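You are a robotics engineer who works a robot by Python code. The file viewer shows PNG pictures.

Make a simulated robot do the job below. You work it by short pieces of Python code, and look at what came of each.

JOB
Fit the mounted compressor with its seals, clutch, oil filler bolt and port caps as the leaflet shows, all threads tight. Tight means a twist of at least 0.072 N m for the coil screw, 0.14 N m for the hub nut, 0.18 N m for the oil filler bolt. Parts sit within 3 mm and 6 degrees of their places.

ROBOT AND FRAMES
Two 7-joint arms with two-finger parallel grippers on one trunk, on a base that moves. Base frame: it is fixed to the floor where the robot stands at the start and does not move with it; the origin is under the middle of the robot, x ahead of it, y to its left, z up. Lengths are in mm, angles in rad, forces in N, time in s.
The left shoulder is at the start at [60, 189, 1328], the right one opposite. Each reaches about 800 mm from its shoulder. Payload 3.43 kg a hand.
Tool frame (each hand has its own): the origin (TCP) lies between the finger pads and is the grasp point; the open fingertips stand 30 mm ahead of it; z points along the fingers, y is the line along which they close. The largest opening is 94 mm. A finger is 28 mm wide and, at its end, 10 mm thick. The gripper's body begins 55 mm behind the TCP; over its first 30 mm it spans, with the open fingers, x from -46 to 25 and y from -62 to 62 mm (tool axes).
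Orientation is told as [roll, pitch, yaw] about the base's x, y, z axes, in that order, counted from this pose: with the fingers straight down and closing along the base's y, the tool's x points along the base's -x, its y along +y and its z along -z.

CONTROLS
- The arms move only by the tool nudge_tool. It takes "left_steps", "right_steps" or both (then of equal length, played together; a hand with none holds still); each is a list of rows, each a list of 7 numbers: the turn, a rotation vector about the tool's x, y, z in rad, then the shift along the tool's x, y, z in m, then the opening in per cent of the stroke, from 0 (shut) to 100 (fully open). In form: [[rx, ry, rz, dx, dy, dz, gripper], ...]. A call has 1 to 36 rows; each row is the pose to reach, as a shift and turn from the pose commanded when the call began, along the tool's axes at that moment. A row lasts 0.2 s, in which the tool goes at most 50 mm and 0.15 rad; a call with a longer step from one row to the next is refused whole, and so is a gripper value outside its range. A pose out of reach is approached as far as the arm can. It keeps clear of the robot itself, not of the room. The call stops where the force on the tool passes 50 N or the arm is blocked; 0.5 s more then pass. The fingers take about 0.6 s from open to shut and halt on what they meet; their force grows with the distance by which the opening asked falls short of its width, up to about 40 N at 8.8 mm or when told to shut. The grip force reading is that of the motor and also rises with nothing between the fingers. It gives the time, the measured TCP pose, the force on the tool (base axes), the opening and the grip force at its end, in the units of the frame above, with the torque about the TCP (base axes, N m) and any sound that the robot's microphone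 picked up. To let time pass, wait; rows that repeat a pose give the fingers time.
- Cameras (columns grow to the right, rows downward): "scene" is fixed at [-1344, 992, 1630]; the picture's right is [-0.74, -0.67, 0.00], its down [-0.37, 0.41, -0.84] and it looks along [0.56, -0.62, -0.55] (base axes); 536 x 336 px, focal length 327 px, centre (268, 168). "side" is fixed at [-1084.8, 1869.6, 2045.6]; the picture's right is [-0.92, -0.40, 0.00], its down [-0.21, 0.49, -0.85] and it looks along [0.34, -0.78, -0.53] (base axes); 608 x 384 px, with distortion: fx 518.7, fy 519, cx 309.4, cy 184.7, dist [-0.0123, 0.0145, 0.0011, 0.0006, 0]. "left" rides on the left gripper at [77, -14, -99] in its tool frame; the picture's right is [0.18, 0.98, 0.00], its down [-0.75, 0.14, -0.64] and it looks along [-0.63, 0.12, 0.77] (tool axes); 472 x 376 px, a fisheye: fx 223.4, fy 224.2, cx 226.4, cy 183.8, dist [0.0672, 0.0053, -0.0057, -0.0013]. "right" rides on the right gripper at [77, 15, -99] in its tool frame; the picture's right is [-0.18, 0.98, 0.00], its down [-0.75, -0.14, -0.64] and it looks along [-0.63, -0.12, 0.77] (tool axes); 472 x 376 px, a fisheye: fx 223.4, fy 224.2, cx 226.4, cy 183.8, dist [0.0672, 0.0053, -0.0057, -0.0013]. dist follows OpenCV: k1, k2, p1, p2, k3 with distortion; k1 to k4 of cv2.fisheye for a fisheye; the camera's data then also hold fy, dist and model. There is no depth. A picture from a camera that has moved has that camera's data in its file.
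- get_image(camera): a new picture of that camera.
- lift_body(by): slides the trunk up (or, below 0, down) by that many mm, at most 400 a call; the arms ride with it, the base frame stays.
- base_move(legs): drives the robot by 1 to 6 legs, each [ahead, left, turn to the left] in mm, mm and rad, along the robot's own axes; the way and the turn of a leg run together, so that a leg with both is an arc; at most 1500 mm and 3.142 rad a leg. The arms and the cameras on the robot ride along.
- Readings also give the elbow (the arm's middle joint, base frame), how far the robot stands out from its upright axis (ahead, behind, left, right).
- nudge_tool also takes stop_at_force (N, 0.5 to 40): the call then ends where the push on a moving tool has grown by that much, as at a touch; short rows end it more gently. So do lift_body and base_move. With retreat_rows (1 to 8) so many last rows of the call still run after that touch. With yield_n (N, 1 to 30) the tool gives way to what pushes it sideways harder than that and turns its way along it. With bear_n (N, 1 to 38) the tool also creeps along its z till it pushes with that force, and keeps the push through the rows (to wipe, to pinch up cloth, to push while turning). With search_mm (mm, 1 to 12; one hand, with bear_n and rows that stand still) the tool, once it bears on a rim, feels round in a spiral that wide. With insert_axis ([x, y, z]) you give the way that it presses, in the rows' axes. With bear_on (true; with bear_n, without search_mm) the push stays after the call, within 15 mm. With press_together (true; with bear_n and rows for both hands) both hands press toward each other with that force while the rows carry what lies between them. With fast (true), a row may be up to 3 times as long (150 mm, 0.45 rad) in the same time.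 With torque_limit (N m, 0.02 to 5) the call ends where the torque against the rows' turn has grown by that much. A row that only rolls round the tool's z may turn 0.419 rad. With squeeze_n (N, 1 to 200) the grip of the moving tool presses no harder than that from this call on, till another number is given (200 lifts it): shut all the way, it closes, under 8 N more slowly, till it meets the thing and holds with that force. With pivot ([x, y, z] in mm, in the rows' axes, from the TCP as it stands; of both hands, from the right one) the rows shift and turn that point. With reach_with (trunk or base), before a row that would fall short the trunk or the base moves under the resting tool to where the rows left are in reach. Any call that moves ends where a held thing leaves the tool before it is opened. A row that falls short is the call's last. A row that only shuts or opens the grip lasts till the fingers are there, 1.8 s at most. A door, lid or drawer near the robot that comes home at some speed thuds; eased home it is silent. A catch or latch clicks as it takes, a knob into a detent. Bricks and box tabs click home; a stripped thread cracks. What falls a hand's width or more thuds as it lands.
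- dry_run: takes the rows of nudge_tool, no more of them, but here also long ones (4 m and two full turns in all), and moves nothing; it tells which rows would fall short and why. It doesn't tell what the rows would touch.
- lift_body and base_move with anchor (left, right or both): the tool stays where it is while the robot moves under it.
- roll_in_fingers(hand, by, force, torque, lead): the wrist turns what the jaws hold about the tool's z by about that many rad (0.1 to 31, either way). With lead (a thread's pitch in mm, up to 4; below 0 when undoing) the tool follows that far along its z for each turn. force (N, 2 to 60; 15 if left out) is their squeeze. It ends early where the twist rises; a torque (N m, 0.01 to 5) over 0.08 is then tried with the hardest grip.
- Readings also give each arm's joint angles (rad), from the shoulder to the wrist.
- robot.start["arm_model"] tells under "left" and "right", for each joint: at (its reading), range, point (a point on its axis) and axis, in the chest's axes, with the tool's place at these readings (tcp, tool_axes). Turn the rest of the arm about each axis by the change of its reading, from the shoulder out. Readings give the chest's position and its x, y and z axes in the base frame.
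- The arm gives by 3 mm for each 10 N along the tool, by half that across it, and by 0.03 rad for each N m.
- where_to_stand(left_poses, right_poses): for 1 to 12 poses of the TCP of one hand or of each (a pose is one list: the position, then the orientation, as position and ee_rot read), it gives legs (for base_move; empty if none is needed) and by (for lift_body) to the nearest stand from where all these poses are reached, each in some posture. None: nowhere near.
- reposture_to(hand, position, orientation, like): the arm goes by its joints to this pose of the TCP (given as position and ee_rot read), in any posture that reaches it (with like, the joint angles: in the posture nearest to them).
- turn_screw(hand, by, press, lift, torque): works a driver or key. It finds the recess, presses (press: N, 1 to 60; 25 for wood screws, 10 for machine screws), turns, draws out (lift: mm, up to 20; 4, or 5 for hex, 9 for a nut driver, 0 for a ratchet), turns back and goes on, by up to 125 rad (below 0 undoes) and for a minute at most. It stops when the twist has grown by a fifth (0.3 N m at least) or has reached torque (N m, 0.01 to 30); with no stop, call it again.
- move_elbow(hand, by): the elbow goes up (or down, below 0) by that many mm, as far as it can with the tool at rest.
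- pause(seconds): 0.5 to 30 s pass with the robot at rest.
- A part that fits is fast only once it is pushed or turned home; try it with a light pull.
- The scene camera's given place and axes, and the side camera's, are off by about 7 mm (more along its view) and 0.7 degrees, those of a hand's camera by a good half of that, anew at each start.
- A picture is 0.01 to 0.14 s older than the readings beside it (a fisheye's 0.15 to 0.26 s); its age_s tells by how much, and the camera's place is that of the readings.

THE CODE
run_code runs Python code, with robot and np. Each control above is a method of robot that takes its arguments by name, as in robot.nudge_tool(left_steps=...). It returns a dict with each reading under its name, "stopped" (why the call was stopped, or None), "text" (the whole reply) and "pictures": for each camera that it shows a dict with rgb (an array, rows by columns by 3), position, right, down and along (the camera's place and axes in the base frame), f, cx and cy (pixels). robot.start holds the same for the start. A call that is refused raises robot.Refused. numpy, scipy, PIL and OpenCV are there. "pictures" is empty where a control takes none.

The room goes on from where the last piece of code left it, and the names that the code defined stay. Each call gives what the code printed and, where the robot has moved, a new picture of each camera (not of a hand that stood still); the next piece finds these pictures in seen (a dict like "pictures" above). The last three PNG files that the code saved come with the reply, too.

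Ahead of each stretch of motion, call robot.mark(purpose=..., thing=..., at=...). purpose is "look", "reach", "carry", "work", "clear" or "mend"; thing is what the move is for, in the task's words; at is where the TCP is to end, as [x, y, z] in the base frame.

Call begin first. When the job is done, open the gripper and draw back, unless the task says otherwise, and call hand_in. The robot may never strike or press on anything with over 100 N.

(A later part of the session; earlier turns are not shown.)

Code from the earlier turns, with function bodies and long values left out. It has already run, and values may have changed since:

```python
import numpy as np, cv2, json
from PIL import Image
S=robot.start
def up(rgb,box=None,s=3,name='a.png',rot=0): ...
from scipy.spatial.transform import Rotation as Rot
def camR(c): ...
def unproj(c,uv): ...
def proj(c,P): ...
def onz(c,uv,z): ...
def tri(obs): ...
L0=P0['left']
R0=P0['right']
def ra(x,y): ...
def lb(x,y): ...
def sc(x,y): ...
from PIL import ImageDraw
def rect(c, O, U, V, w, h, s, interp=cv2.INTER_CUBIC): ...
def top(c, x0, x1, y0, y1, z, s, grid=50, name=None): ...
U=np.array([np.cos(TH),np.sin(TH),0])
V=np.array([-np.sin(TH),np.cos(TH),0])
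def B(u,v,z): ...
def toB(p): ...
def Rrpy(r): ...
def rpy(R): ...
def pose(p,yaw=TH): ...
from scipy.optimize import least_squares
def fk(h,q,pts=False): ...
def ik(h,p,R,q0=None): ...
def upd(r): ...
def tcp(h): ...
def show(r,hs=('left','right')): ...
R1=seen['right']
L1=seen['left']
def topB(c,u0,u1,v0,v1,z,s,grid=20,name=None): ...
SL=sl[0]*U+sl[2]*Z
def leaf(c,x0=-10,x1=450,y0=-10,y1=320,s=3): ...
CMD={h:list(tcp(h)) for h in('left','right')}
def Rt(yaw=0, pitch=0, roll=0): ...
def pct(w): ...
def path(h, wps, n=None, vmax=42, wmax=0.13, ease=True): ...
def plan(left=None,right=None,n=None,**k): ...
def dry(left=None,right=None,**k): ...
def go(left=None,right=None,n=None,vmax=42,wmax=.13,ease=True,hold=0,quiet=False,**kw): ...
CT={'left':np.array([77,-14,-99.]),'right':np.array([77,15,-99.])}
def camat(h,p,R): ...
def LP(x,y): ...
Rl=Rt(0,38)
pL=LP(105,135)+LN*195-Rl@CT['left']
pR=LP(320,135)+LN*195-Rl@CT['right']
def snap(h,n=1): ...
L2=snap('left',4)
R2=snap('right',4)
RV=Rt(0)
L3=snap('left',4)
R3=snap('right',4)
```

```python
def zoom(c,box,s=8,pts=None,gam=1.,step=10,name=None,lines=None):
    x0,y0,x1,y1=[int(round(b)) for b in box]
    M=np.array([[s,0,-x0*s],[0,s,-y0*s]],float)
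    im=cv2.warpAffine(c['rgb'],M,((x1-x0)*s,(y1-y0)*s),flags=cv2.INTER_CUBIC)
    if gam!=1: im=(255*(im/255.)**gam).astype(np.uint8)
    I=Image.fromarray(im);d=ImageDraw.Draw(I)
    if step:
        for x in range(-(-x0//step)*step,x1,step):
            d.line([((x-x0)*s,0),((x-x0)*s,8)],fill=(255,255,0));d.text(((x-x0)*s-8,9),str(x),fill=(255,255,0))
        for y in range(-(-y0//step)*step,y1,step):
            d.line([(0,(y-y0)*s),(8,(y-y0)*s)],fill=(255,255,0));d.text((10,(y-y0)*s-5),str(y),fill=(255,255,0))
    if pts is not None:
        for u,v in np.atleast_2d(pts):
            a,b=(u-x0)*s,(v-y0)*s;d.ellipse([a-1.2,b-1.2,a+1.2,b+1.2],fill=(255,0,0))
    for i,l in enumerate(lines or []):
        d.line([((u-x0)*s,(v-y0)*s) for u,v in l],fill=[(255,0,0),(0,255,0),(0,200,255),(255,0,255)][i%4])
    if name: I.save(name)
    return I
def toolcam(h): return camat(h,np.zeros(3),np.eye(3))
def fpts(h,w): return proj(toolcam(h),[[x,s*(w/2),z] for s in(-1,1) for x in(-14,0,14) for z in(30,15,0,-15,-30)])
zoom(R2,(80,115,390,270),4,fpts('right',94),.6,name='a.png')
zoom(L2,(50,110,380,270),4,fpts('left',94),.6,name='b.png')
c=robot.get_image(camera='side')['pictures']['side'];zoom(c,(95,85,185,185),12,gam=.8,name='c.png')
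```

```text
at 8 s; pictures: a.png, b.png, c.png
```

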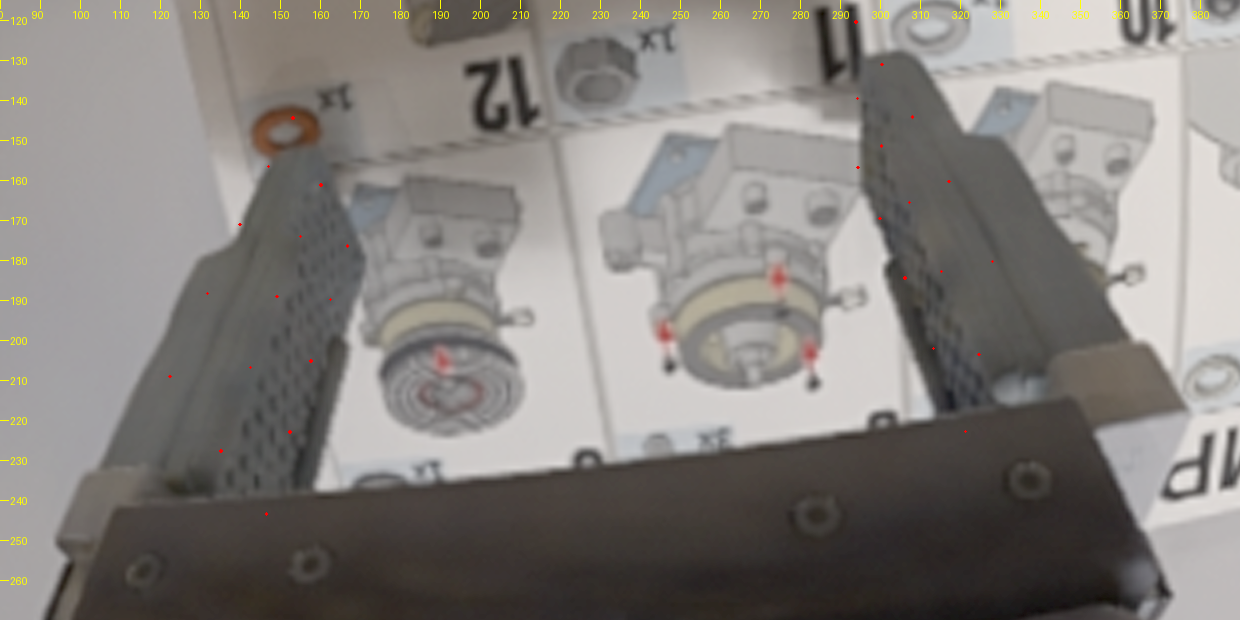

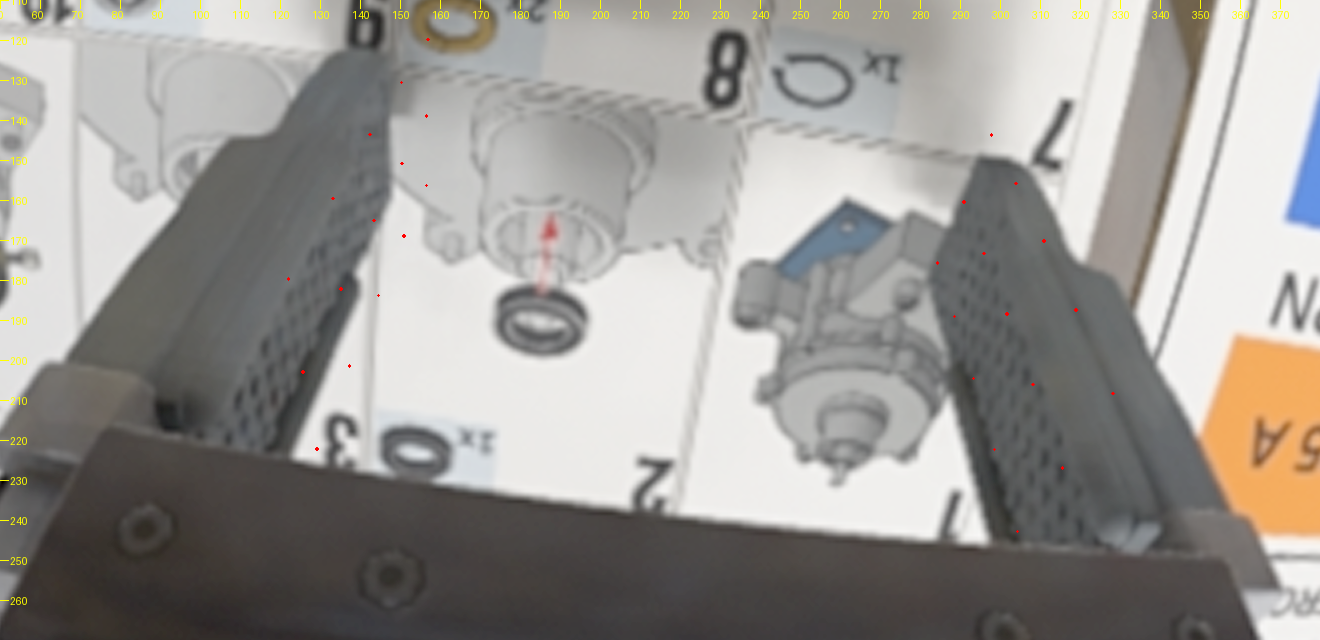

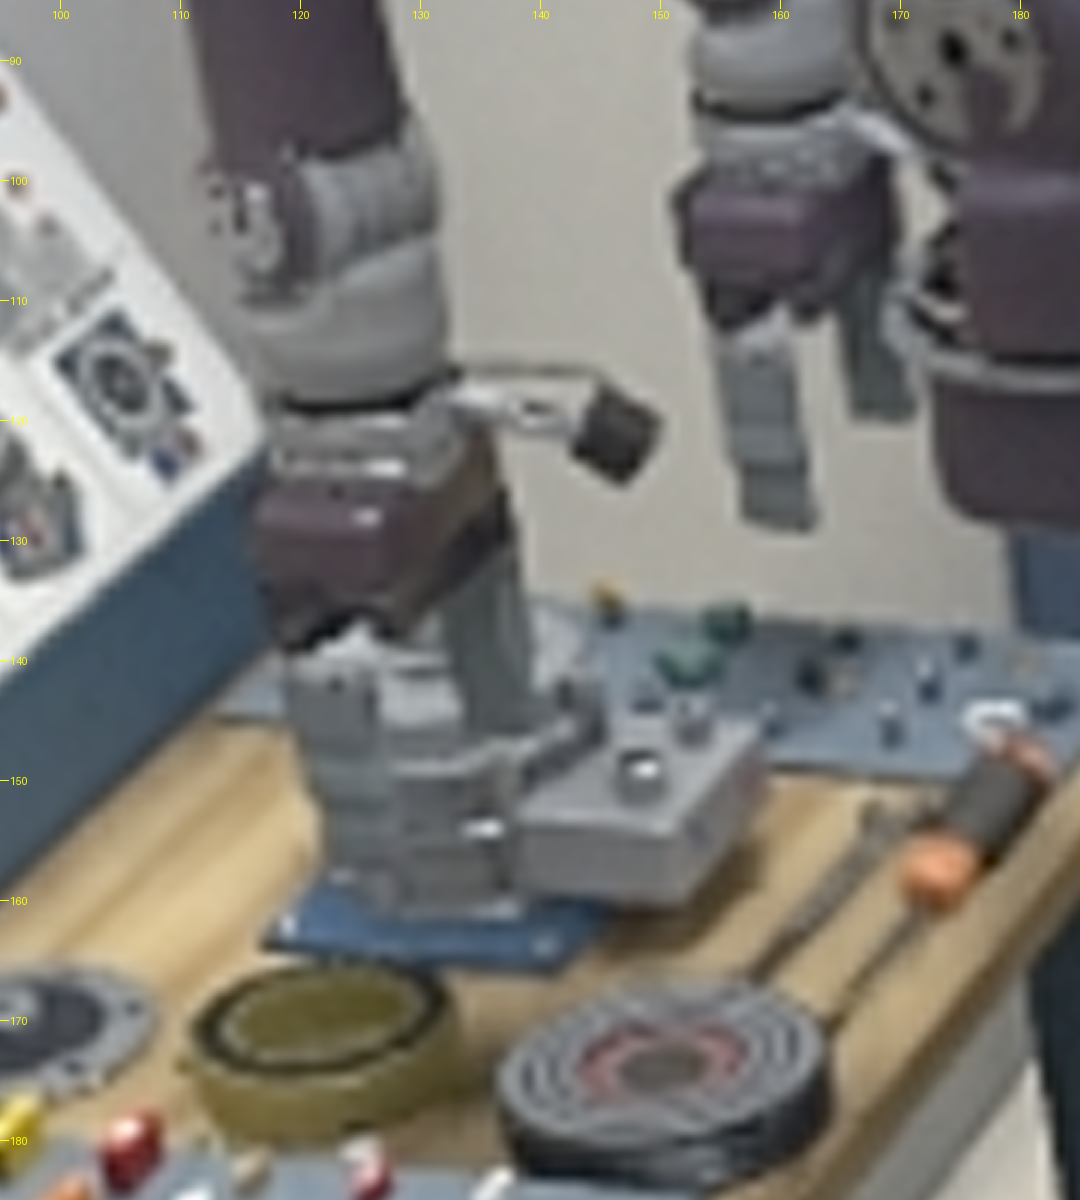

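```python
RC={h:Rrpy(S[h+'_ee_rot']).T@camR(c) for h,c in(('left',L0),('right',R0))}
# nominal mount rotation, symmetric
RC['left']=Rot.from_matrix(np.array([[.1843,.9829,0],[-.7530,.1412,-.6428],[-.6318,.1185,.7660]]).T).as_matrix()
RC['right']=Rot.from_matrix(np.array([[-.1843,.9829,0],[-.7530,-.1412,-.6428],[-.6318,-.1185,.7660]]).T).as_matrix()
HE={'left':np.zeros(6),'right':np.zeros(6)}
PICS=[]
def reg(c,h,name,w=94):
    c['h']=h;c['name']=name;c['w']=w
    if 'rawp' not in c:
        c['rawR']=Rot.from_matrix(camR(c)@RC[h].T).as_matrix();c['rawp']=c['position']-c['rawR']@CT[h];c['d']=np.zeros(6)
    setpose(c);return c
def setpose(c,he=None,d=None):
    h=c['h'];he=HE[h] if he is None else he;d=c['d'] if d is None else d
    R=Rot.from_rotvec(d[3:]).as_matrix()@c['rawR'];p=c['rawp']+d[:3]
    M=R@Rot.from_rotvec(he[3:]).as_matrix()@RC[h]
    c.update(tp=p,tR=R,position=p+R@(CT[h]+he[:3]),right=M[:,0],down=M[:,1],along=M[:,2])
for c,h,n in((L0,'left','L0'),(L1,'left','L1'),(L2,'left','L2'),(L3,'left','L3'),(R0,'right','R0'),(R1,'right','R1'),(R2,'right','R2'),(R3,'right','R3')): PICS.append(reg(c,h,n))
def gmask(c):
    m=np.full((376,472),255,np.uint8);h=c['h']
    body={'right':[(108,238),(350,210),(378,212),(380,265),(402,350),(400,376),(72,376),(74,330),(90,275),(90,245),(98,228)],'left':[(75,213),(200,232),(360,236),(372,265),(380,300),(405,376),(15,376),(30,300),(44,245),(58,200)]}[h]
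    cv2.fillPoly(m,[np.array(body,np.int32)],0)
    t=dict(c);M=Rot.from_rotvec(HE[h][3:]).as_matrix()@RC[h];t.update(position=CT[h]+HE[h][:3],right=M[:,0],down=M[:,1],along=M[:,2])
    for s in(-1,1):
        pts=proj(t,[[x,s*(c['w']/2+y),z] for x in(-18,18) for y,z in((-4,33),(14,33),(22,0),(22,-60),(-4,-60))])
        cv2.fillConvexPoly(m,cv2.convexHull(pts.astype(np.int32)),0)
    yy,xx=np.mgrid[:376,:472];m[np.hypot(xx-c['cx'],yy-c['cy'])>250]=0
    m[:2]=0;m[:,:2]=0;m[:,-2:]=0
    return m
def patch(c,P,ax,half,s=2.):
    n=int(2*half*s)+1;g=(np.arange(n)-(n-1)/2)/s;X,Y=np.meshgrid(g,g)
    Q=P+X[...,None]*ax[0]+Y[...,None]*ax[1]
    uv=proj(c,Q.reshape(-1,3)).reshape(n,n,2).astype(np.float32)
    if 'mask' not in c: c['mask']=gmask(c)
    ok=cv2.remap(c['mask'],uv[...,0],uv[...,1],cv2.INTER_NEAREST)>0
    return cv2.remap(c['rgb'].astype(np.float32),uv[...,0],uv[...,1],cv2.INTER_CUBIC),ok
def res_of(c,P,ax):
    a=proj(c,[P,P+ax[0],P+ax[1]]);return np.linalg.svd(np.stack([a[1]-a[0],a[2]-a[0]]))[1][1]
def match(T,c,P,ax,half,sr,s=2.):
    I,ok=patch(c,P,ax,half+sr,s);k=int(sr*s)
    if ok[k:-k,k:-k].mean()<.999: return None
    r=cv2.matchTemplate(I,T,cv2.TM_CCOEFF_NORMED);y,x=np.unravel_index(r.argmax(),r.shape)
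    if not(0<x<r.shape[1]-1 and 0<y<r.shape[0]-1): return None
    dx=(r[y,x+1]-r[y,x-1])/(2*(2*r[y,x]-r[y,x+1]-r[y,x-1]));dy=(r[y+1,x]-r[y-1,x])/(2*(2*r[y,x]-r[y+1,x]-r[y-1,x]))
    Q=P+(x+dx-k)/s*ax[0]+(y+dy-k)/s*ax[1]
    return proj(c,Q)[0],float(r[y,x])
AH=(-V,-U);AL=(-V,-SL)
FE=[]
def addf(name,P,ax,half,ref): FE.append(dict(name=name,P=np.array(P,float),ax=ax,half=half,ref=ref,uv0=proj(ref,P)[0],obs={}))
def fromtop(c,u,v,z): return onz(c,proj(c,B(u,v,860)),z)[0]
for n,u,v,z,hf in[('shim1',-149,-214.5,860,10),('shim2',-85.5,-180,860,9),('felt',-156.5,-162,862,14),('cu',12,-135,860,9),('washer',-65,-225,860,9),('oringL',-16,-176,868,13),('oringS',-16,-216,868,11),('screw1',-121.5,-136,870,7),('screw2',-121,-176.5,870,7),('screw3',-121,-217.5,870,7),('nut',-13,-135.5,872,8),('ped1',-175,-137,864,11),('ped2',-175,-177,864,11),('seal',60,-181,862,14),('traycorner',-198.5,-236,860,10)]:
    addf(n,fromtop(R3,u,v,z),AH,hf,R3)
for n,u,v,z,hf in[('pulley',-163.5,147,882,26),('coil',-13.5,139,877,44),('spring',-156,59.5,856,13),('hubh1',106,185,858,7),('hubh2',67,162,858,7),('hubh3',67,117,858,7),('hubh4',106.5,94.5,858,7),('hubboss',118.5,139.5,872,13),('plug',-68,199.5,860,11),('tab',-84.5,139.5,853,8),('pscrew',-67,46.5,858,7),('portL',-75,-37,925,9)]:
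    addf(n,fromtop(L3,u,v,z),AH,hf,L3)
for n,u,v,z,hf in[('pscrewR',-64,-66,858,7),('portR',-81,-28,925,7),('oil',11,-93,917,9),('lugF',-37.5,3.5,950,6),('lugR',55,-60,950,6),('jaw',-150,-85,856,15)]:
    addf(n,fromtop(R1,u,v,z),AH,hf,R1)
for x in range(25,430,35):
    for y in range(25,300,35):
        P=LP(x,y);best=max([c for c in PICS if patch(c,P,AL,16)[1].all()] or [None],key=lambda c:0 if c is None else res_of(c,P,AL))
        if best is not None and patch(best,P,AL,14)[0].mean(2).std()>14: addf('lf%d_%d'%(x,y),P,AL,14,best)
def rematch(pics,sr,thr=.8,fe=None):
    for f in fe or FE:
        ref=f['ref'];d=unproj(ref,f['uv0'])[0];nrm=np.cross(*f['ax']);P=ref['position']+d*((f['P']-ref['position'])@nrm)/(d@nrm)
        T,ok=patch(ref,P,f['ax'],f['half']);f['obs'][ref['name']]=f['uv0']
        for c in pics:
            if c is ref: continue
            f['obs'].pop(c['name'],None)
            if f.get('gone') or res_of(c,f['P'],f['ax'])<.3: continue
            m=match(T,c,f['P'],f['ax'],f['half'],sr)
            if m and m[1]>thr: f['obs'][c['name']]=m[0]
rematch(PICS,12)
print([(f['name'],len(f['obs'])) for f in FE])
from scipy.sparse import lil_matrix
EXTRA=[]
def BA(pics,sp=.8,sr=.002,verbose=True):
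    nm={c['name']:i for i,c in enumerate(pics)}
    fs=[f for f in FE if sum(k in nm for k in f['obs'])>=2]
    ob=[([j for j,f in enumerate(fs) if c['name'] in f['obs']]) for c in pics]
    uv=[np.array([fs[j]['obs'][c['name']] for j in o]).reshape(-1,2) for c,o in zip(pics,ob)]
    n=len(pics);x0=np.r_[HE['left'],HE['right'],np.concatenate([c['d'] for c in pics]),np.concatenate([f['P'] for f in fs])]
    def fun(x,split=False):
        he={'left':x[:6],'right':x[6:12]};D=x[12:12+6*n].reshape(n,6);PP=x[12+6*n:].reshape(-1,3);out=[]
        for i,c in enumerate(pics):
            setpose(c,he[c['h']],D[i]);e=((proj(c,PP[ob[i]])-uv[i])/.25).ravel() if len(ob[i]) else np.zeros(0)
            out.append(e if split else np.sign(e)*np.sqrt(4*np.log1p(e*e/4)))
        if split: return out
        out+=[(D/np.r_[[sp]*3,[sr]*3]).ravel(),x[:12]/np.r_[[3]*3,[.006]*3,[3]*3,[.006]*3]]
        out+=[g(he) for g in EXTRA]
        return np.concatenate(out)
    sc_=np.r_[np.tile([1,1,1,.003,.003,.003],n+2),np.ones(3*len(fs))]
    J=lil_matrix((len(fun(x0)),len(x0)),dtype=int);k=0
    for i,c in enumerate(pics):
        for j in ob[i]:
            o=0 if c['h']=='left' else 6
            J[k:k+2,o:o+6]=1;J[k:k+2,12+6*i:18+6*i]=1;J[k:k+2,12+6*n+3*j:15+6*n+3*j]=1;k+=2
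    for i in range(6*n): J[k+i,12+i]=1
    J[k+6*n:,:12]=1
    from scipy.optimize._numdiff import approx_derivative,group_columns
    J=J.tocsr();gr=group_columns(J)
    r=least_squares(fun,x0,jac=lambda x:approx_derivative(fun,x,method='2-point',abs_step=sc_*1e-3,sparsity=(J,gr)).toarray(),x_scale=sc_,max_nfev=25)
    x=r.x;HE['left']=x[:6].copy();HE['right']=x[6:12].copy()
    e=fun(x,True)
    for i,c in enumerate(pics):
        c['d']=x[12+6*i:18+6*i].copy();setpose(c)
        if verbose: print(c['name'],len(ob[i]),'med px %.2f'%(np.median(abs(e[i]))*.25 if len(e[i]) else 0),c['d'][:3],c['d'][3:]*1e3)
    for j,f in enumerate(fs): f['P']=x[12+6*n+3*j:15+6*n+3*j].copy()
    sd=np.sqrt(np.diag(np.linalg.pinv(r.jac.T@r.jac)))
    for h,o in(('left',0),('right',6)): print(h,HE[h][:3],HE[h][3:]*1e3,'sd',sd[o:o+3],sd[o+3:o+6]*1e3)
BA(PICS,verbose=False)
for c in PICS: c.pop('mask',None)
rematch(PICS,4);BA(PICS)
for f in FE:
    if not f['name'].startswith('lf'): print(f['name'],len(f['obs']),toB(f['P']))
```

```text
[('shim1', 1), ('shim2', 2), ('felt', 4), ('cu', 1), ('washer', 1), ('oringL', 1), ('oringS', 1), ('screw1', 1), ('screw2', 2), ('screw3', 1), ('nut', 1), ('ped1', 1), ('ped2', 1), ('seal', 2), ('traycorner', 2), ('pulley', 2), ('coil', 1), ('spring', 1), ('hubh1', 2), ('hubh2', 3), ('hubh3', 3), ('hubh4', 3), ('hubboss', 2), ('plug', 4), ('tab', 3), ('pscrew', 3), ('portL', 3), ('pscrewR', 2), ('portR', 2), ('oil', 1), ('lugF', 6), ('lugR', 1), ('jaw', 2), ('lf25_60', 1), ('lf25_95', 1), ('lf25_130', 1), ('lf25_165', 1), ('lf25_200', 1), ('lf25_235', 1), ('lf25_270', 1), ('lf60_25', 1), ('lf60_60', 1), ('lf60_95', 1), ('lf60_130', 1), ('lf60_165', 1), ('lf60_200', 1), ('lf60_235', 2), ('lf60_270', 1), ('lf95_25', 1), ('lf95_60', 2), ('lf95_95', 1), ('lf95_130',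 1), ('lf95_165', 3), ('lf95_200', 1), ('lf95_235', 2), ('lf95_270', 1), ('lf130_25', 1), ('lf130_95', 1), ('lf130_130', 1), ('lf130_165', 1), ('lf130_200', 1), ('lf130_235', 1), ('lf130_270', 1), ('lf165_25', 1), ('lf165_60', 2), ('lf165_95', 1), ('lf165_130', 2), ('lf165_165', 1), ('lf165_200', 1), ('lf165_270', 1), ('lf200_25', 1), ('lf200_95', 1), ('lf200_130', 1), ('lf200_165', 1), ('lf200_200', 1), ('lf200_270', 1), ('lf235_25', 1), ('lf235_95', 2), ('lf235_130', 1), ('lf235_165', 1), ('lf235_200', 1), ('lf235_235', 1), ('lf235_270', 1), ('lf270_25', 1), ('lf270_60', 2), ('lf270_95', 1), ('lf270_165', 1), ('lf270_200', 1), ('lf270_235', 1), ('lf305_25', 1), ('lf305_60', 1), ('lf305_95', 2), ('lf305_130', 2), ('lf305_165', 1), ('lf305_200', 1), ('lf305_235', 1), ('lf305_270', 1), ('lf340_60', 1), ('lf340_95', 1), ('lf340_130', 1), ('lf340_200', 1), ('lf340_270', 1), ('lf375_60', 1), ('lf375_95', 1), ('lf375_130', 1), ('lf375_165', 1), ('lf375_235', 1), ('lf375_270', 1), ('lf410_270', 1)]
left [-2.73  0.97  2.49] [-3.03  0.96 -6.48] sd [1.59 2.04 1.55] [3.05 3.07 2.6 ]
right [ 5.19 -2.09 -5.16] [-0.71 -4.47 -4.1 ] sd [1.58 2.1  1.76] [2.93 2.7  2.51]
L0 15 med px 0.05 [-0.28  0.52 -0.22] [0.51 0.55 0.26]
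L1 10 med px 0.02 [0.19 0.13 0.2 ] [-0.5   0.29  1.1 ]
L2 5 med px 0.01 [-0.16 -0.1  -0.08] [ 0.01  0.04 -0.13]
L3 11 med px 0.04 [ 0.56 -0.32 -0.21] [ 0.38 -0.6  -0.46]
R0 13 med px 0.04 [-0.1  -0.37 -0.24] [-0.29  0.2  -1.24]
R1 10 med px 0.06 [0.22 0.27 0.12] [ 0.7  -0.73  1.06]
R2 3 med px 0.01 [-0.01 -0.1  -0.22] [-0.31 -0.02  0.05]
R3 7 med px 0.05 [-0.41 -0.03  0.66] [0.29 0.02 0.57]
left [-2.96  1.41  2.63] [-2.65  2.39 -7.19] sd [1.5  2.02 1.52] [2.95 3.   2.52]
right [ 5.55 -2.44 -5.35] [-1.41 -5.38 -4.42] sd [1.52 2.1  1.67] [2.93 2.67 2.39]
shim1 1 [-149.  -214.5  860. ]
shim2 1 [ -86.19 -182.1   856.95]
felt 4 [-160.88 -163.82  860.84]
cu 1 [  12. -135.  860.]
washer 1 [ -65. -225.  860.]
oringL 1 [ -21.8  -175.68  868.  ]
oringS 1 [ -21.8  -214.25  868.  ]
screw1 1 [-124.04 -137.39  870.  ]
screw2 2 [-126.47 -178.23  869.33]
screw3 1 [-123.56 -215.25  870.  ]
nut 1 [ -21.86 -137.19  872.  ]
ped1 1 [-175.06 -137.54  864.  ]
ped2 1 [-175.06 -176.82  864.  ]
seal 2 [  63.72 -182.38  859.49]
traycorner 2 [-203.61 -240.79  857.12]
pulley 3 [-161.53  148.67  872.95]
coil 1 [-24.57 139.46 877.  ]
spring 1 [-155.65   58.13  856.  ]
hubh1 2 [106.94 188.44 858.25]
hubh2 3 [ 68.67 165.11 857.93]
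hubh3 3 [ 68.94 120.54 857.85]
hubh4 2 [107.26  98.55 858.68]
hubboss 2 [107.25 143.31 868.69]
plug 4 [-66.35 201.34 859.26]
tab 3 [-79.72 141.84 852.1 ]
pscrew 3 [-65.5   50.83 861.37]
portL 4 [-99.44  15.46 926.54]
pscrewR 2 [-64.49 -66.9  860.31]
portR 2 [-99.35 -33.09 926.94]
oil 1 [-14.53 -88.98 917.  ]
lugF 6 [-69.5   -8.77 950.24]
lugR 1 [  6.2  -60.03 950.  ]
jaw 2 [-149.94  -87.13  849.53]
at 8 s; pictures: none, as the robot has not moved
```

```python
def rematch(pics,sr,thr=.75,fe=None):
    for f in fe or FE:
        ref=f['ref'];d=unproj(ref,f['uv0'])[0];nrm=np.cross(*f['ax']);P=ref['position']+d*((f['P']-ref['position'])@nrm)/(d@nrm)
        f['obs'][ref['name']]=f['uv0'];r0=res_of(ref,P,f['ax']);s=2.;pad=8
        T0,ok=patch(ref,P,f['ax'],f['half']+pad/s)
        for c in pics:
            if c is ref: continue
            f['obs'].pop(c['name'],None)
            if f.get('gone') is not None and c.get('n',0)>f['gone']: continue
            r1=res_of(c,f['P'],f['ax'])
            if r1<.28: continue
            I,ok=patch(c,f['P'],f['ax'],f['half']+sr,s);k=int(sr*s)
            if ok[k:-k,k:-k].mean()<.97: continue
            sg=s*.75*np.sqrt(abs(1/r1**2-1/r0**2))+.01;T=T0
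            if r1<r0: T=cv2.GaussianBlur(T0,(0,0),sg)
            else: I=cv2.GaussianBlur(I,(0,0),sg)
            T=T[pad:-pad,pad:-pad]
            r=cv2.matchTemplate(I,np.ascontiguousarray(T),cv2.TM_CCOEFF_NORMED);y,x=np.unravel_index(r.argmax(),r.shape)
            if not(0<x<r.shape[1]-1 and 0<y<r.shape[0]-1) or r[y,x]<thr: continue
            dx=(r[y,x+1]-r[y,x-1])/(2*(2*r[y,x]-r[y,x+1]-r[y,x-1]));dy=(r[y+1,x]-r[y-1,x])/(2*(2*r[y,x]-r[y+1,x]-r[y-1,x]))
            f['obs'][c['name']]=proj(c,f['P']+(x+dx-k)/s*f['ax'][0]+(y+dy-k)/s*f['ax'][1])[0]
for sr in(9,5,3):
    rematch(PICS,sr);BA(PICS,verbose=sr==3)
for f in FE:
    if not f['name'].startswith('lf'): print(f['name'],len(f['obs']),toB(f['P']))
def toolcam(h):
    t=dict({'left':L0,'right':R0}[h]);M=Rot.from_rotvec(HE[h][3:]).as_matrix()@RC[h];t.update(position=CT[h]+HE[h][:3],right=M[:,0],down=M[:,1],along=M[:,2]);return t
def flines(h,w,zt=30):
    t=toolcam(h);return [proj(t,[[14,s*w/2,z] for z in np.linspace(-30,zt,8)]+[[-14,s*w/2,z] for z in np.linspace(zt,-30,8)]) for s in(-1,1)]
zoom(R2,(110,115,350,250),5,None,.6,name='a.png',lines=flines('right',94))
zoom(L2,(90,110,340,250),5,None,.6,name='b.png',lines=flines('left',94))
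```

```text
left [-1.95  0.31  3.09] [-4.48  1.95 -8.4 ] sd [1.42 1.96 1.45] [2.68 2.8  2.32]
right [ 6.05 -2.21 -4.26] [-1.76 -5.52 -3.7 ] sd [1.47 2.05 1.57] [2.68 2.55 2.29]
left [-2.34  0.67  2.91] [-4.01  2.2  -8.17] sd [1.4  1.96 1.45] [2.67 2.78 2.28]
right [ 5.83 -2.45 -4.36] [-2.14 -5.28 -3.47] sd [1.46 2.05 1.55] [2.64 2.54 2.25]
L0 19 med px 0.06 [-0.25  0.4  -0.33] [0.4  0.19 0.36]
L1 16 med px 0.04 [ 0.35 -0.06  0.16] [-0.43  0.64  0.73]
L2 8 med px 0.01 [-0.58  0.03 -0.07] [-0.21  0.23 -0.12]
L3 15 med px 0.04 [ 0.66 -0.23 -0.32] [ 0.71 -0.79 -0.18]
R0 21 med px 0.05 [-0.35 -0.49 -0.25] [ 0.02  0.3  -1.35]
R1 17 med px 0.07 [0.2  0.15 0.16] [ 0.63 -0.34  0.79]
R2 8 med px 0.02 [ 0.54  0.06 -0.35] [-0.49 -0.83  0.07]
R3 15 med px 0.04 [-0.55  0.15  1.01] [0.28 0.23 0.62]
left [-2.34  0.72  2.87] [-3.93  2.25 -8.07] sd [1.4  1.96 1.45] [2.67 2.78 2.28]
right [ 5.84 -2.49 -4.35] [-2.23 -5.3  -3.47] sd [1.46 2.05 1.55] [2.64 2.54 2.25]
shim1 2 [-153.83 -216.42  863.86]
shim2 3 [ -87.05 -181.76  857.17]
felt 4 [-161.39 -163.55  860.79]
cu 1 [  12. -135.  860.]
washer 3 [ -66.23 -228.08  858.4 ]
oringL 1 [ -21.8  -175.68  868.  ]
oringS 2 [ -21.85 -216.77  867.42]
screw1 2 [-127.21 -137.7   867.24]
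screw2 2 [-126.51 -177.97  867.09]
screw3 2 [-125.59 -219.33  864.16]
nut 3 [ -23.99 -137.76  873.73]
ped1 1 [-175.06 -137.54  864.  ]
ped2 1 [-175.06 -176.82  864.  ]
seal 3 [  61.71 -182.12  860.51]
traycorner 3 [-204.68 -242.66  849.23]
pulley 3 [-161.99  148.38  873.25]
coil 2 [-24.08 142.09 876.73]
spring 1 [-155.65   58.13  856.  ]
hubh1 2 [106.42 188.49 858.11]
hubh2 3 [ 68.06 165.08 857.89]
hubh3 3 [ 68.36 120.56 857.76]
hubh4 3 [107.31  98.53 857.97]
hubboss 2 [106.81 143.35 868.45]
plug 4 [-66.87 201.11 859.09]
tab 3 [-80.1  141.72 851.68]
pscrew 4 [-65.98  50.76 861.17]
portL 5 [-100.03   15.53  926.47]
pscrewR 2 [-65.28 -66.81 860.27]
portR 5 [-99.66 -33.04 925.51]
oil 1 [-14.53 -88.98 917.  ]
lugF 6 [-69.95  -8.87 949.95]
lugR 1 [  6.2  -60.03 950.  ]
jaw 2 [-150.18  -86.96  849.68]
at 8 s; pictures: a.png, b.png
```

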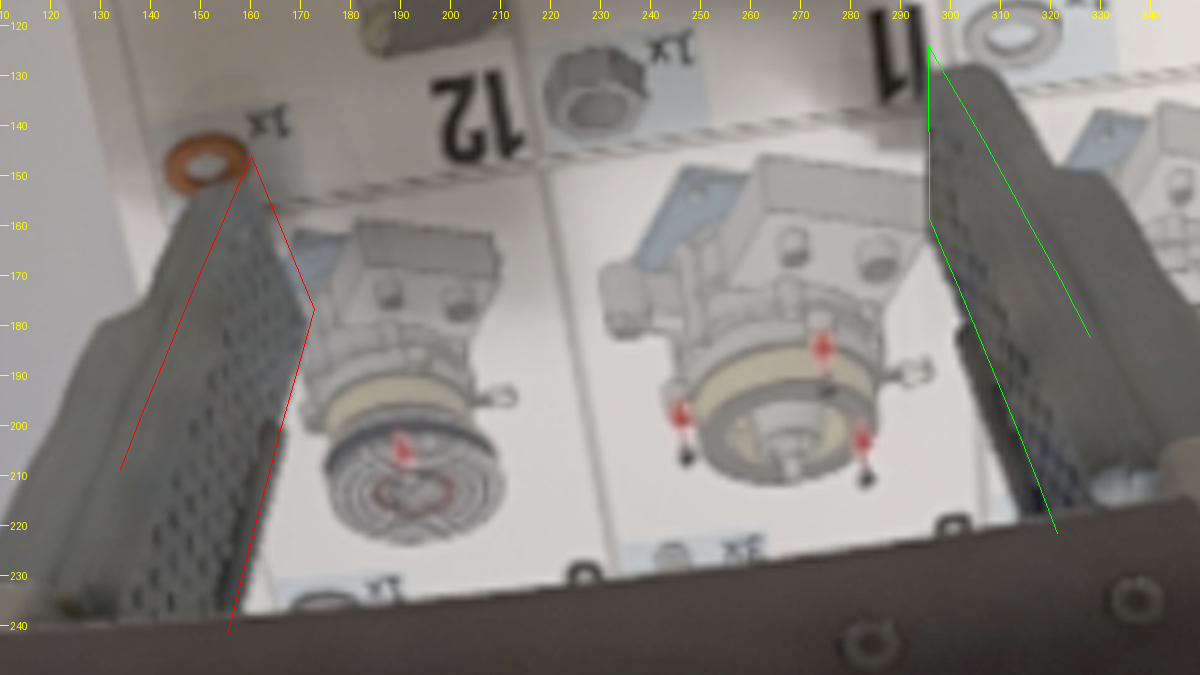

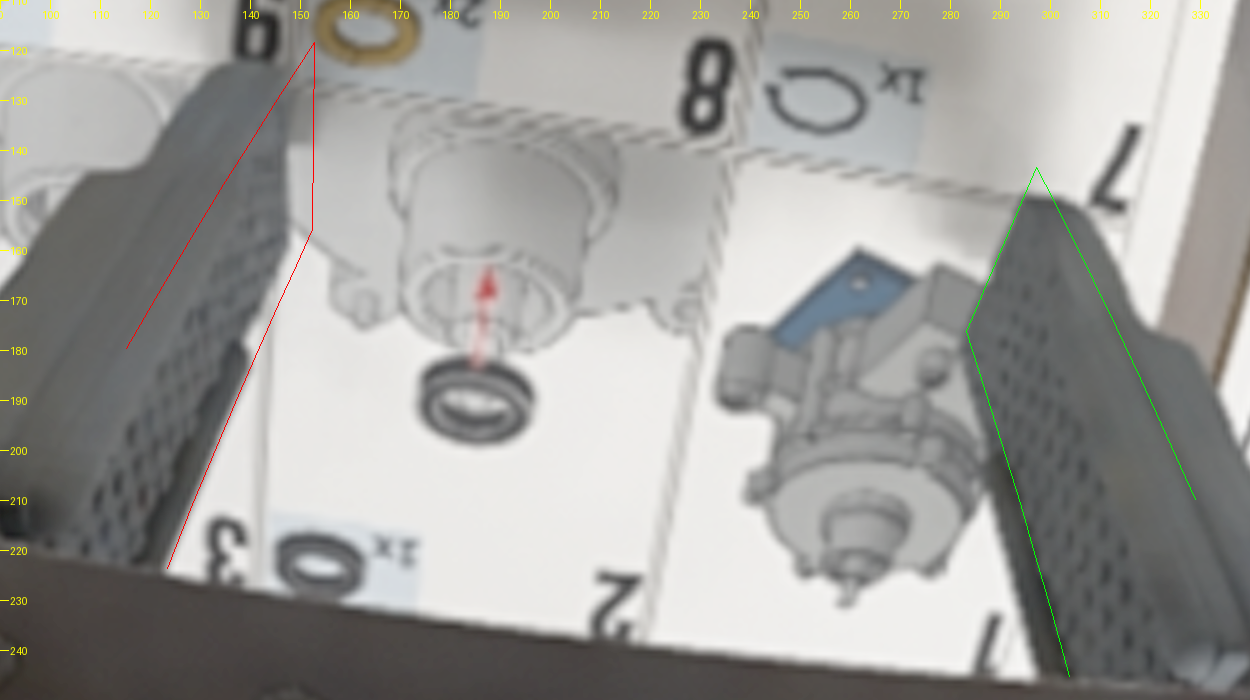

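```python
def sheet(ims,name,cols=None):
    cols=cols or len(ims);w=max(i.width for i in ims);h=max(i.height for i in ims);rows=-(-len(ims)//cols)
    O=Image.new('RGB',(w*cols,h*rows))
    for k,i in enumerate(ims): O.paste(i,((k%cols)*w,(k//cols)*h))
    O.save(name)
sheet([zoom(R1,(135,140,185,200),10,gam=.7,step=5),zoom(R2,(280,118,330,178),10,gam=.7,step=5),zoom(L2,(115,113,165,173),10,gam=.8,step=5),zoom(L2,(272,140,322,200),10,gam=.8,step=5)],'a.png',2)
sheet([zoom(c,(x-12,y-12,x+12,y+12),12,gam=.5,step=5) for c,l in((R1,[(116,257),(157,256),(284,244),(337,235)]),(L0,[(86,242),(148,254),(300,269),(348,269)])) for x,y in l],'b.png',4)
```

```text
at 8 s; pictures: a.png, b.png
```

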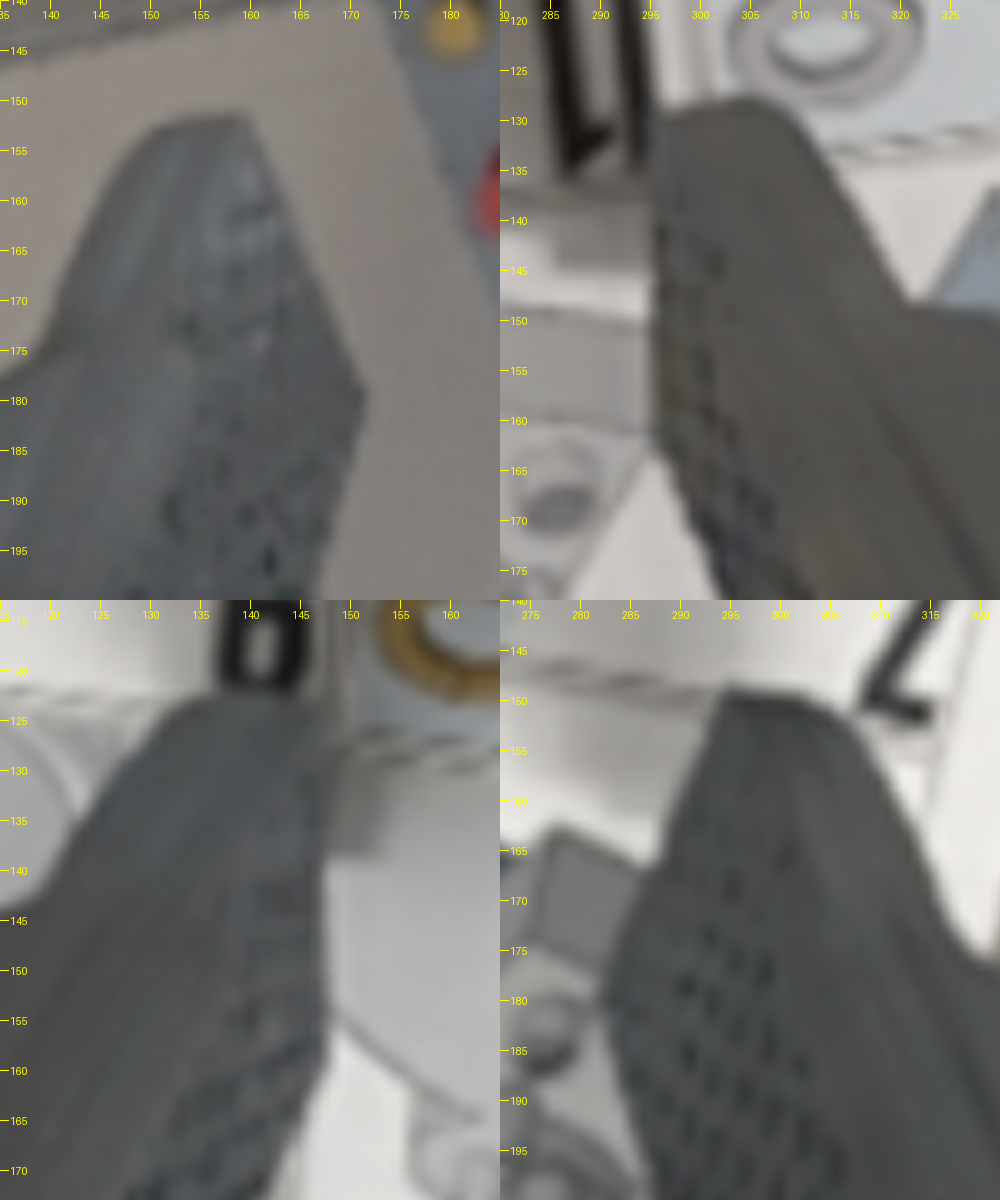

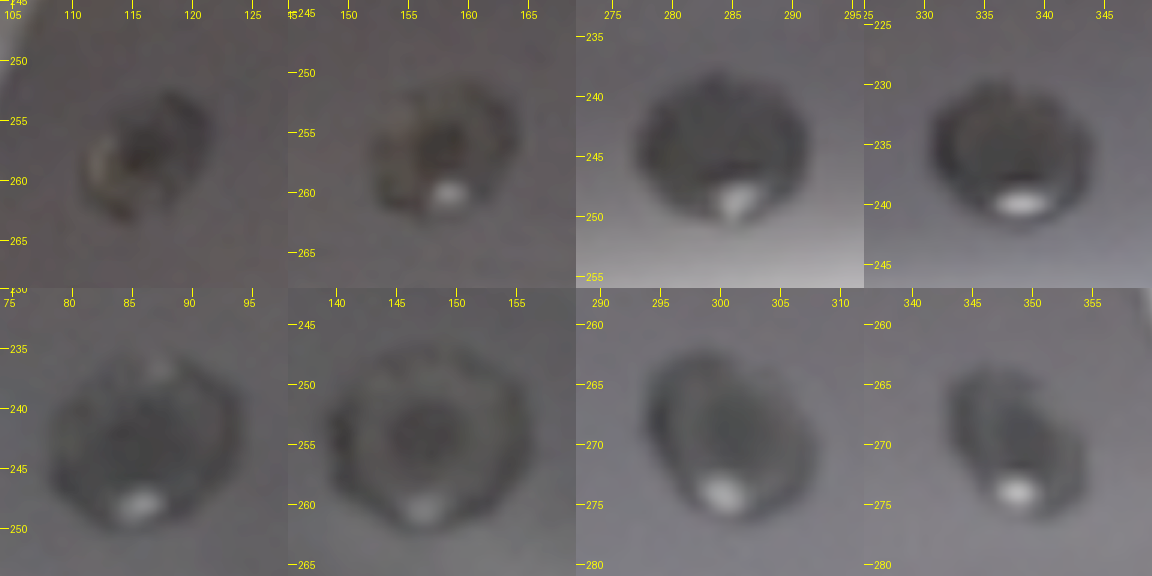

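```python
def tcam(h,he):
    t=dict({'left':L0,'right':R0}[h]);M=Rot.from_rotvec(he[3:]).as_matrix()@RC[h];t.update(position=CT[h]+he[:3],right=M[:,0],down=M[:,1],along=M[:,2]);return t
CORN={'right':[(159.8,151.3),(171.7,179.5),(295.6,129.2),(295.2,162.5)],'left':[(147.2,123.2),(148.0,159.0),(294.3,148.7),(282.1,179.5)]}
SCR={'right':[(116.0,258.0),(157.8,256.6),(284.2,244.3),(337.4,235.7)],'left':[(86.0,243.0),(147.6,254.4),(301.0,269.3),(348.8,269.8)]}
FING={}
def gripres(he):
    T={h:tcam(h,he[h]) for h in he};out=[]
    for k in(0,1):
        L=[]
        for h in T:
            D=unproj(T[h],SCR[h])
            L+=[(T[h]['position'],D[3-k]),(T[h]['position']*[1,-1,1],D[k]*[1,-1,1])]
        A=sum(np.eye(3)-np.outer(d,d) for o,d in L);b=sum((np.eye(3)-np.outer(d,d))@o for o,d in L);p=np.linalg.solve(A,b)
        out+=[(np.eye(3)-np.outer(d,d))@(p-o)/.2 for o,d in L];FING['s%d'%k]=p
    # corners: unknown a, dy, z
    A=[];b=[]
    for h in T:
        D=unproj(T[h],CORN[h])
        for d,(sx,sy) in zip(D,((1,-1),(-1,-1),(1,1),(-1,1))):
            M=(np.eye(3)-np.outer(d,d))/.3;A.append(M@np.diag([sx,sy,1.]));b.append(M@T[h]['position'])
    A.append(np.diag([1/3.,1/.7,1/.7]));b.append(np.array([13/3.,47/.7,30/.7]));A=np.vstack(A);b=np.concatenate(b)
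    x=np.linalg.lstsq(A,b,rcond=None)[0];FING['tip']=x;out.append(A@x-b)
    return np.concatenate(out)
EXTRA[:]=[gripres]
BA(PICS,verbose=False);rematch(PICS,3);BA(PICS)
print(gripres(HE),FING)
for f in FE:
    if not f['name'].startswith('lf') and len(f['obs'])>1: print(f['name'],len(f['obs']),toB(f['P']))
def zat(c,P,half=25,s=10,**k):
    u,v=proj(c,P)[0];return zoom(c,(u-half,v-half,u+half,v+half),s,**k)
sheet([zat(c,B(-14,-8,975),32,9,step=10) for c in(R0,R1,R3,L0,L1,L3)],'a.png',3)
```

```text
left [-0.76  3.35  5.54] [-0.98  2.59 -7.4 ] sd [0.58 0.27 1.05] [1.47 2.35 1.57]
right [ 7.94 -1.22 -3.72] [ 0.17 -3.32 -3.54] sd [0.64 0.33 1.12] [1.59 2.22 1.54]
L0 19 med px 0.05 [-0.49  0.28  0.27] [-0.07  0.55  0.1 ]
L1 13 med px 0.03 [0.22 0.48 0.12] [-0.37  0.76  1.93]
L2 8 med px 0.01 [-0.92 -0.2  -0.06] [-0.29  0.23 -0.3 ]
L3 15 med px 0.04 [ 0.63 -0.44 -0.23] [ 0.49 -0.37 -0.43]
R0 21 med px 0.05 [-0.06 -0.65 -0.08] [-0.22 -0.43 -1.56]
R1 17 med px 0.08 [0.67 0.83 0.  ] [ 1.45 -1.13  0.39]
R2 6 med px 0.02 [ 0.09 -0.44 -0.29] [-0.33 -0.04 -0.12]
R3 15 med px 0.04 [-0.13  0.14  0.27] [-0.14 -0.01  0.34]
left [-0.65  3.31  5.24] [-1.08  2.57 -7.69] sd [0.58 0.27 1.05] [1.47 2.36 1.57]
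right [ 8.06 -1.18 -4.07] [ 0.23 -3.04 -3.46] sd [0.64 0.33 1.12] [1.59 2.22 1.54]
[-0.01  0.02 -0.05  0.34  0.16  0.43 -0.25 -0.17 -0.27 -0.08 -0.01 -0.11  0.02 -0.03  0.07  0.02 -0.25  0.12 -0.12  0.17 -0.21  0.08  0.11  0.02 -0.51  0.66
 -0.06 -0.   -0.43 -0.13  0.65  0.99 -0.13 -0.91 -1.3  -0.05  0.25  0.02  0.14 -0.61 -0.04 -0.47 -0.25 -0.59  0.01  1.66  0.86  1.03  0.1   0.59 -0.81] {'s0': array([ 24.55,  38.72, -63.66]), 's1': array([ 24.63,  21.22, -63.7 ]), 'tip': array([13.29, 47.41, 29.43])}
shim1 2 [-155.97 -216.08  861.64]
shim2 3 [ -88.88 -181.27  854.78]
felt 4 [-163.54 -162.92  858.53]
washer 3 [ -68.24 -227.66  856.65]
oringS 2 [ -24.01 -216.25  865.95]
screw1 2 [-129.33 -137.01  865.37]
screw2 2 [-128.65 -177.39  865.34]
screw3 2 [-127.72 -218.89  862.38]
nut 3 [ -25.64 -137.06  871.43]
seal 3 [  60.32 -181.65  858.18]
traycorner 3 [-207.12 -242.55  846.91]
pulley 3 [-163.9   150.09  870.68]
coil 2 [-25.75 143.73 874.04]
hubh1 2 [105.   190.04 855.09]
hubh2 3 [ 66.76 166.67 854.7 ]
hubh3 3 [ 67.08 122.02 854.66]
hubh4 2 [105.44 100.   855.57]
hubboss 2 [105.39 144.85 865.56]
plug 4 [-68.6  202.81 856.27]
tab 3 [-81.82 143.29 848.84]
pscrew 4 [-67.64  52.1  858.44]
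portL 5 [-101.73   16.92  923.95]
pscrewR 2 [-67.08 -65.89 857.78]
portR 5 [-101.43  -31.74  923.2 ]
lugF 6 [-71.55  -7.45 947.61]
jaw 2 [-152.15  -86.16  846.94]
at 8 s; pictures: a.png
```

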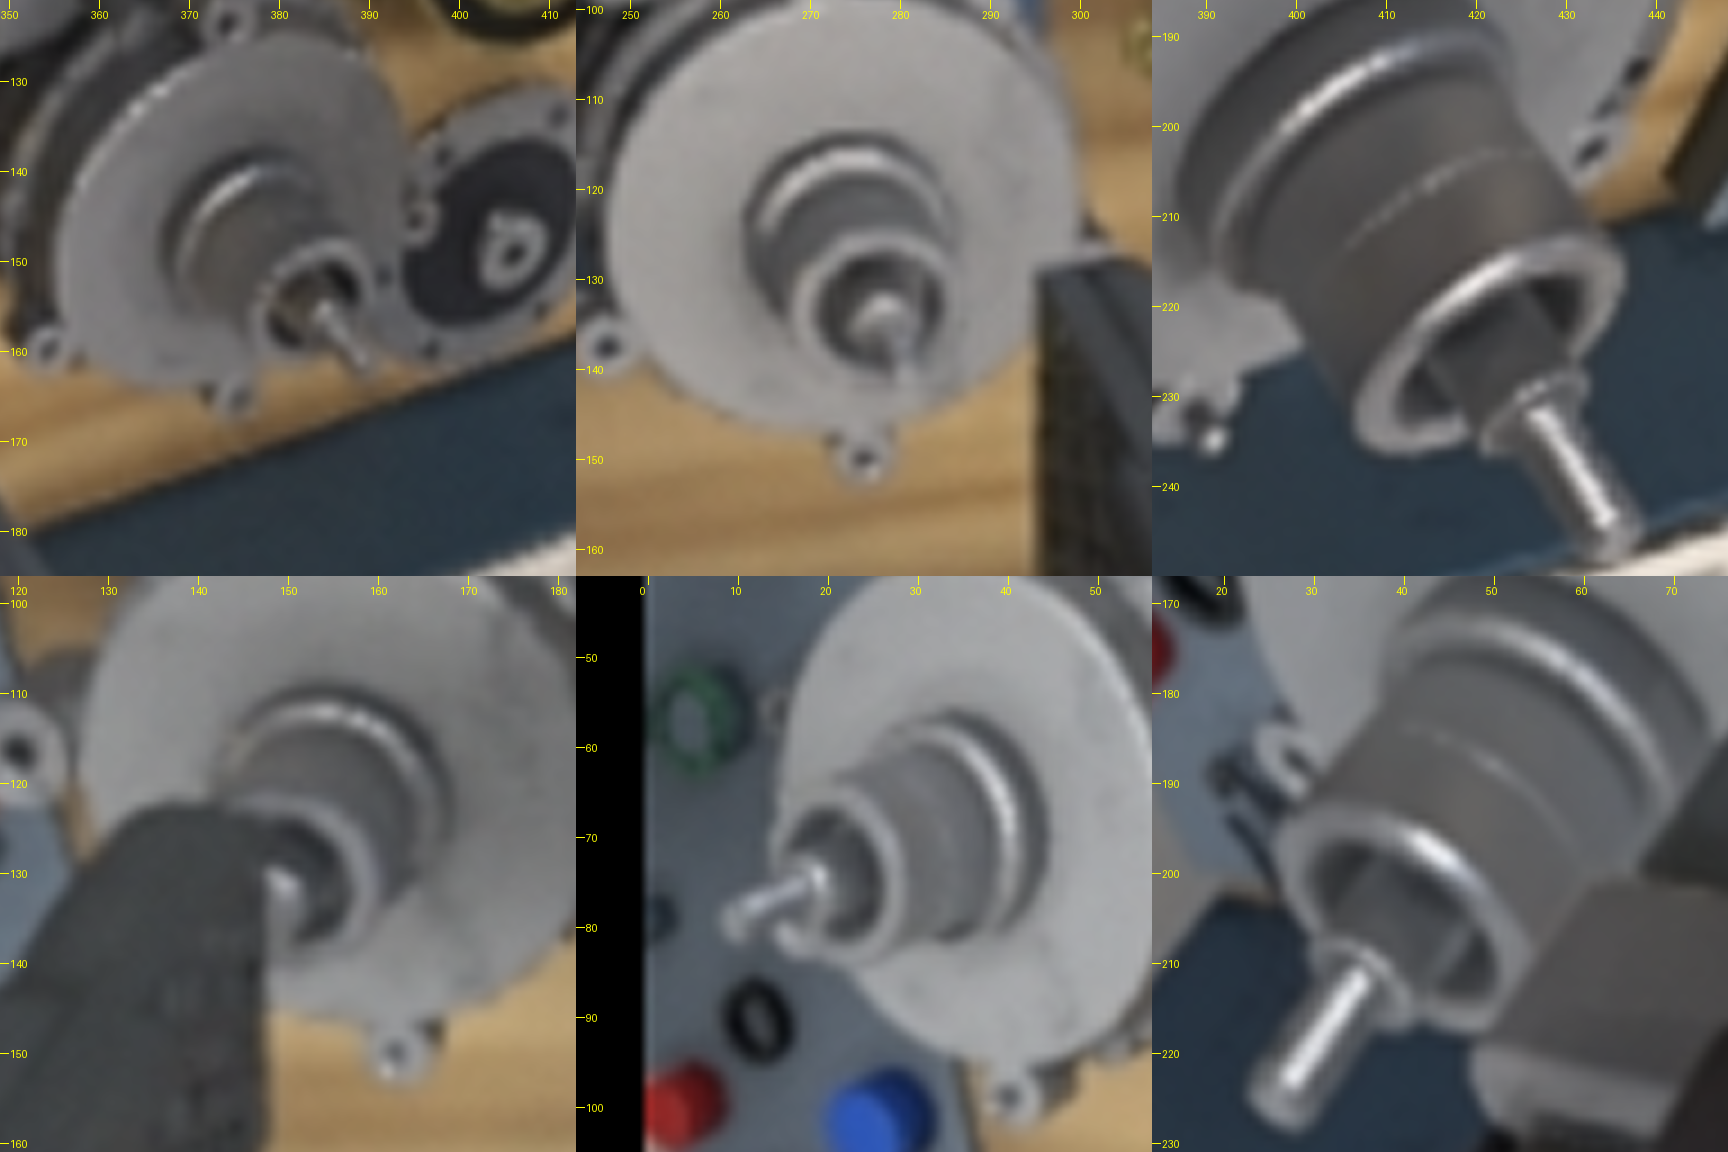

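```python
def circ(P,r,n=48,a0=0,a1=360,ax=(U,V)):
    t=np.radians(np.linspace(a0,a1,n));return np.array(P)+r*(np.outer(np.cos(t),ax[0])+np.outer(np.sin(t),ax[1]))
def T3(*o):
    p,e=tri(o);return toB(p),e
print('tip',T3((R3,(434.8,245)),(L3,(27.3,224)),(L1,(9.8,79.6)),(R1,(280.3,141)),(R0,(389,161))))
print('shoulder',T3((R3,(426.5,232)),(L3,(35.3,212.3))))
print('nose',T3((R3,(421.5,224)),(L3,(40,205)),(R1,(277.5,133.7)),(R0,(383.3,154.3))))
print('lugR',T3((R1,(247.3,137.5)),(R0,(354.2,159.3))),'lugB',T3((R1,(275.9,150)),(R0,(375.3,165)),(L0,(161.8,150)),(L1,(40.3,98.7))),'lugL',T3((R0,(395.6,145.3)),(R3,(433,202.3))))
AX=[-15.5,-7.3]
def model(c,M): return [proj(c,circ(B(*p),r)) for p,r in M]
MC=[((*AX,998),4),((*AX,982),6.5),((*AX,975),15),((*AX,975),11),((*AX,963),16),((*AX,953),19),((*AX,946),20)]
sheet([zat(c,B(-14,-8,975),38,9,step=10,lines=model(c,MC)) for c in(R3,L3)],'a.png',2)
```

```text
tip (array([ -14.58,   -6.77, 1008.9 ]), [0.73, 0.52, 0.82, 1.01, 1.98])
shoulder (array([-14.52,  -6.31, 993.8 ]), [0.19, 0.19])
nose (array([-14.91,  -6.64, 983.92]), [0.22, 0.45, 0.84, 1.03])
lugR (array([  4.28, -59.76, 946.9 ]), [0.48, 0.48]) lugB (array([ 41.82,  -6.39, 948.14]), [0.47, 0.61, 0.28, 0.23]) lugL (array([  5.88,  50.17, 945.72]), [0.03, 0.03])
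at 8 s; pictures: a.png
```

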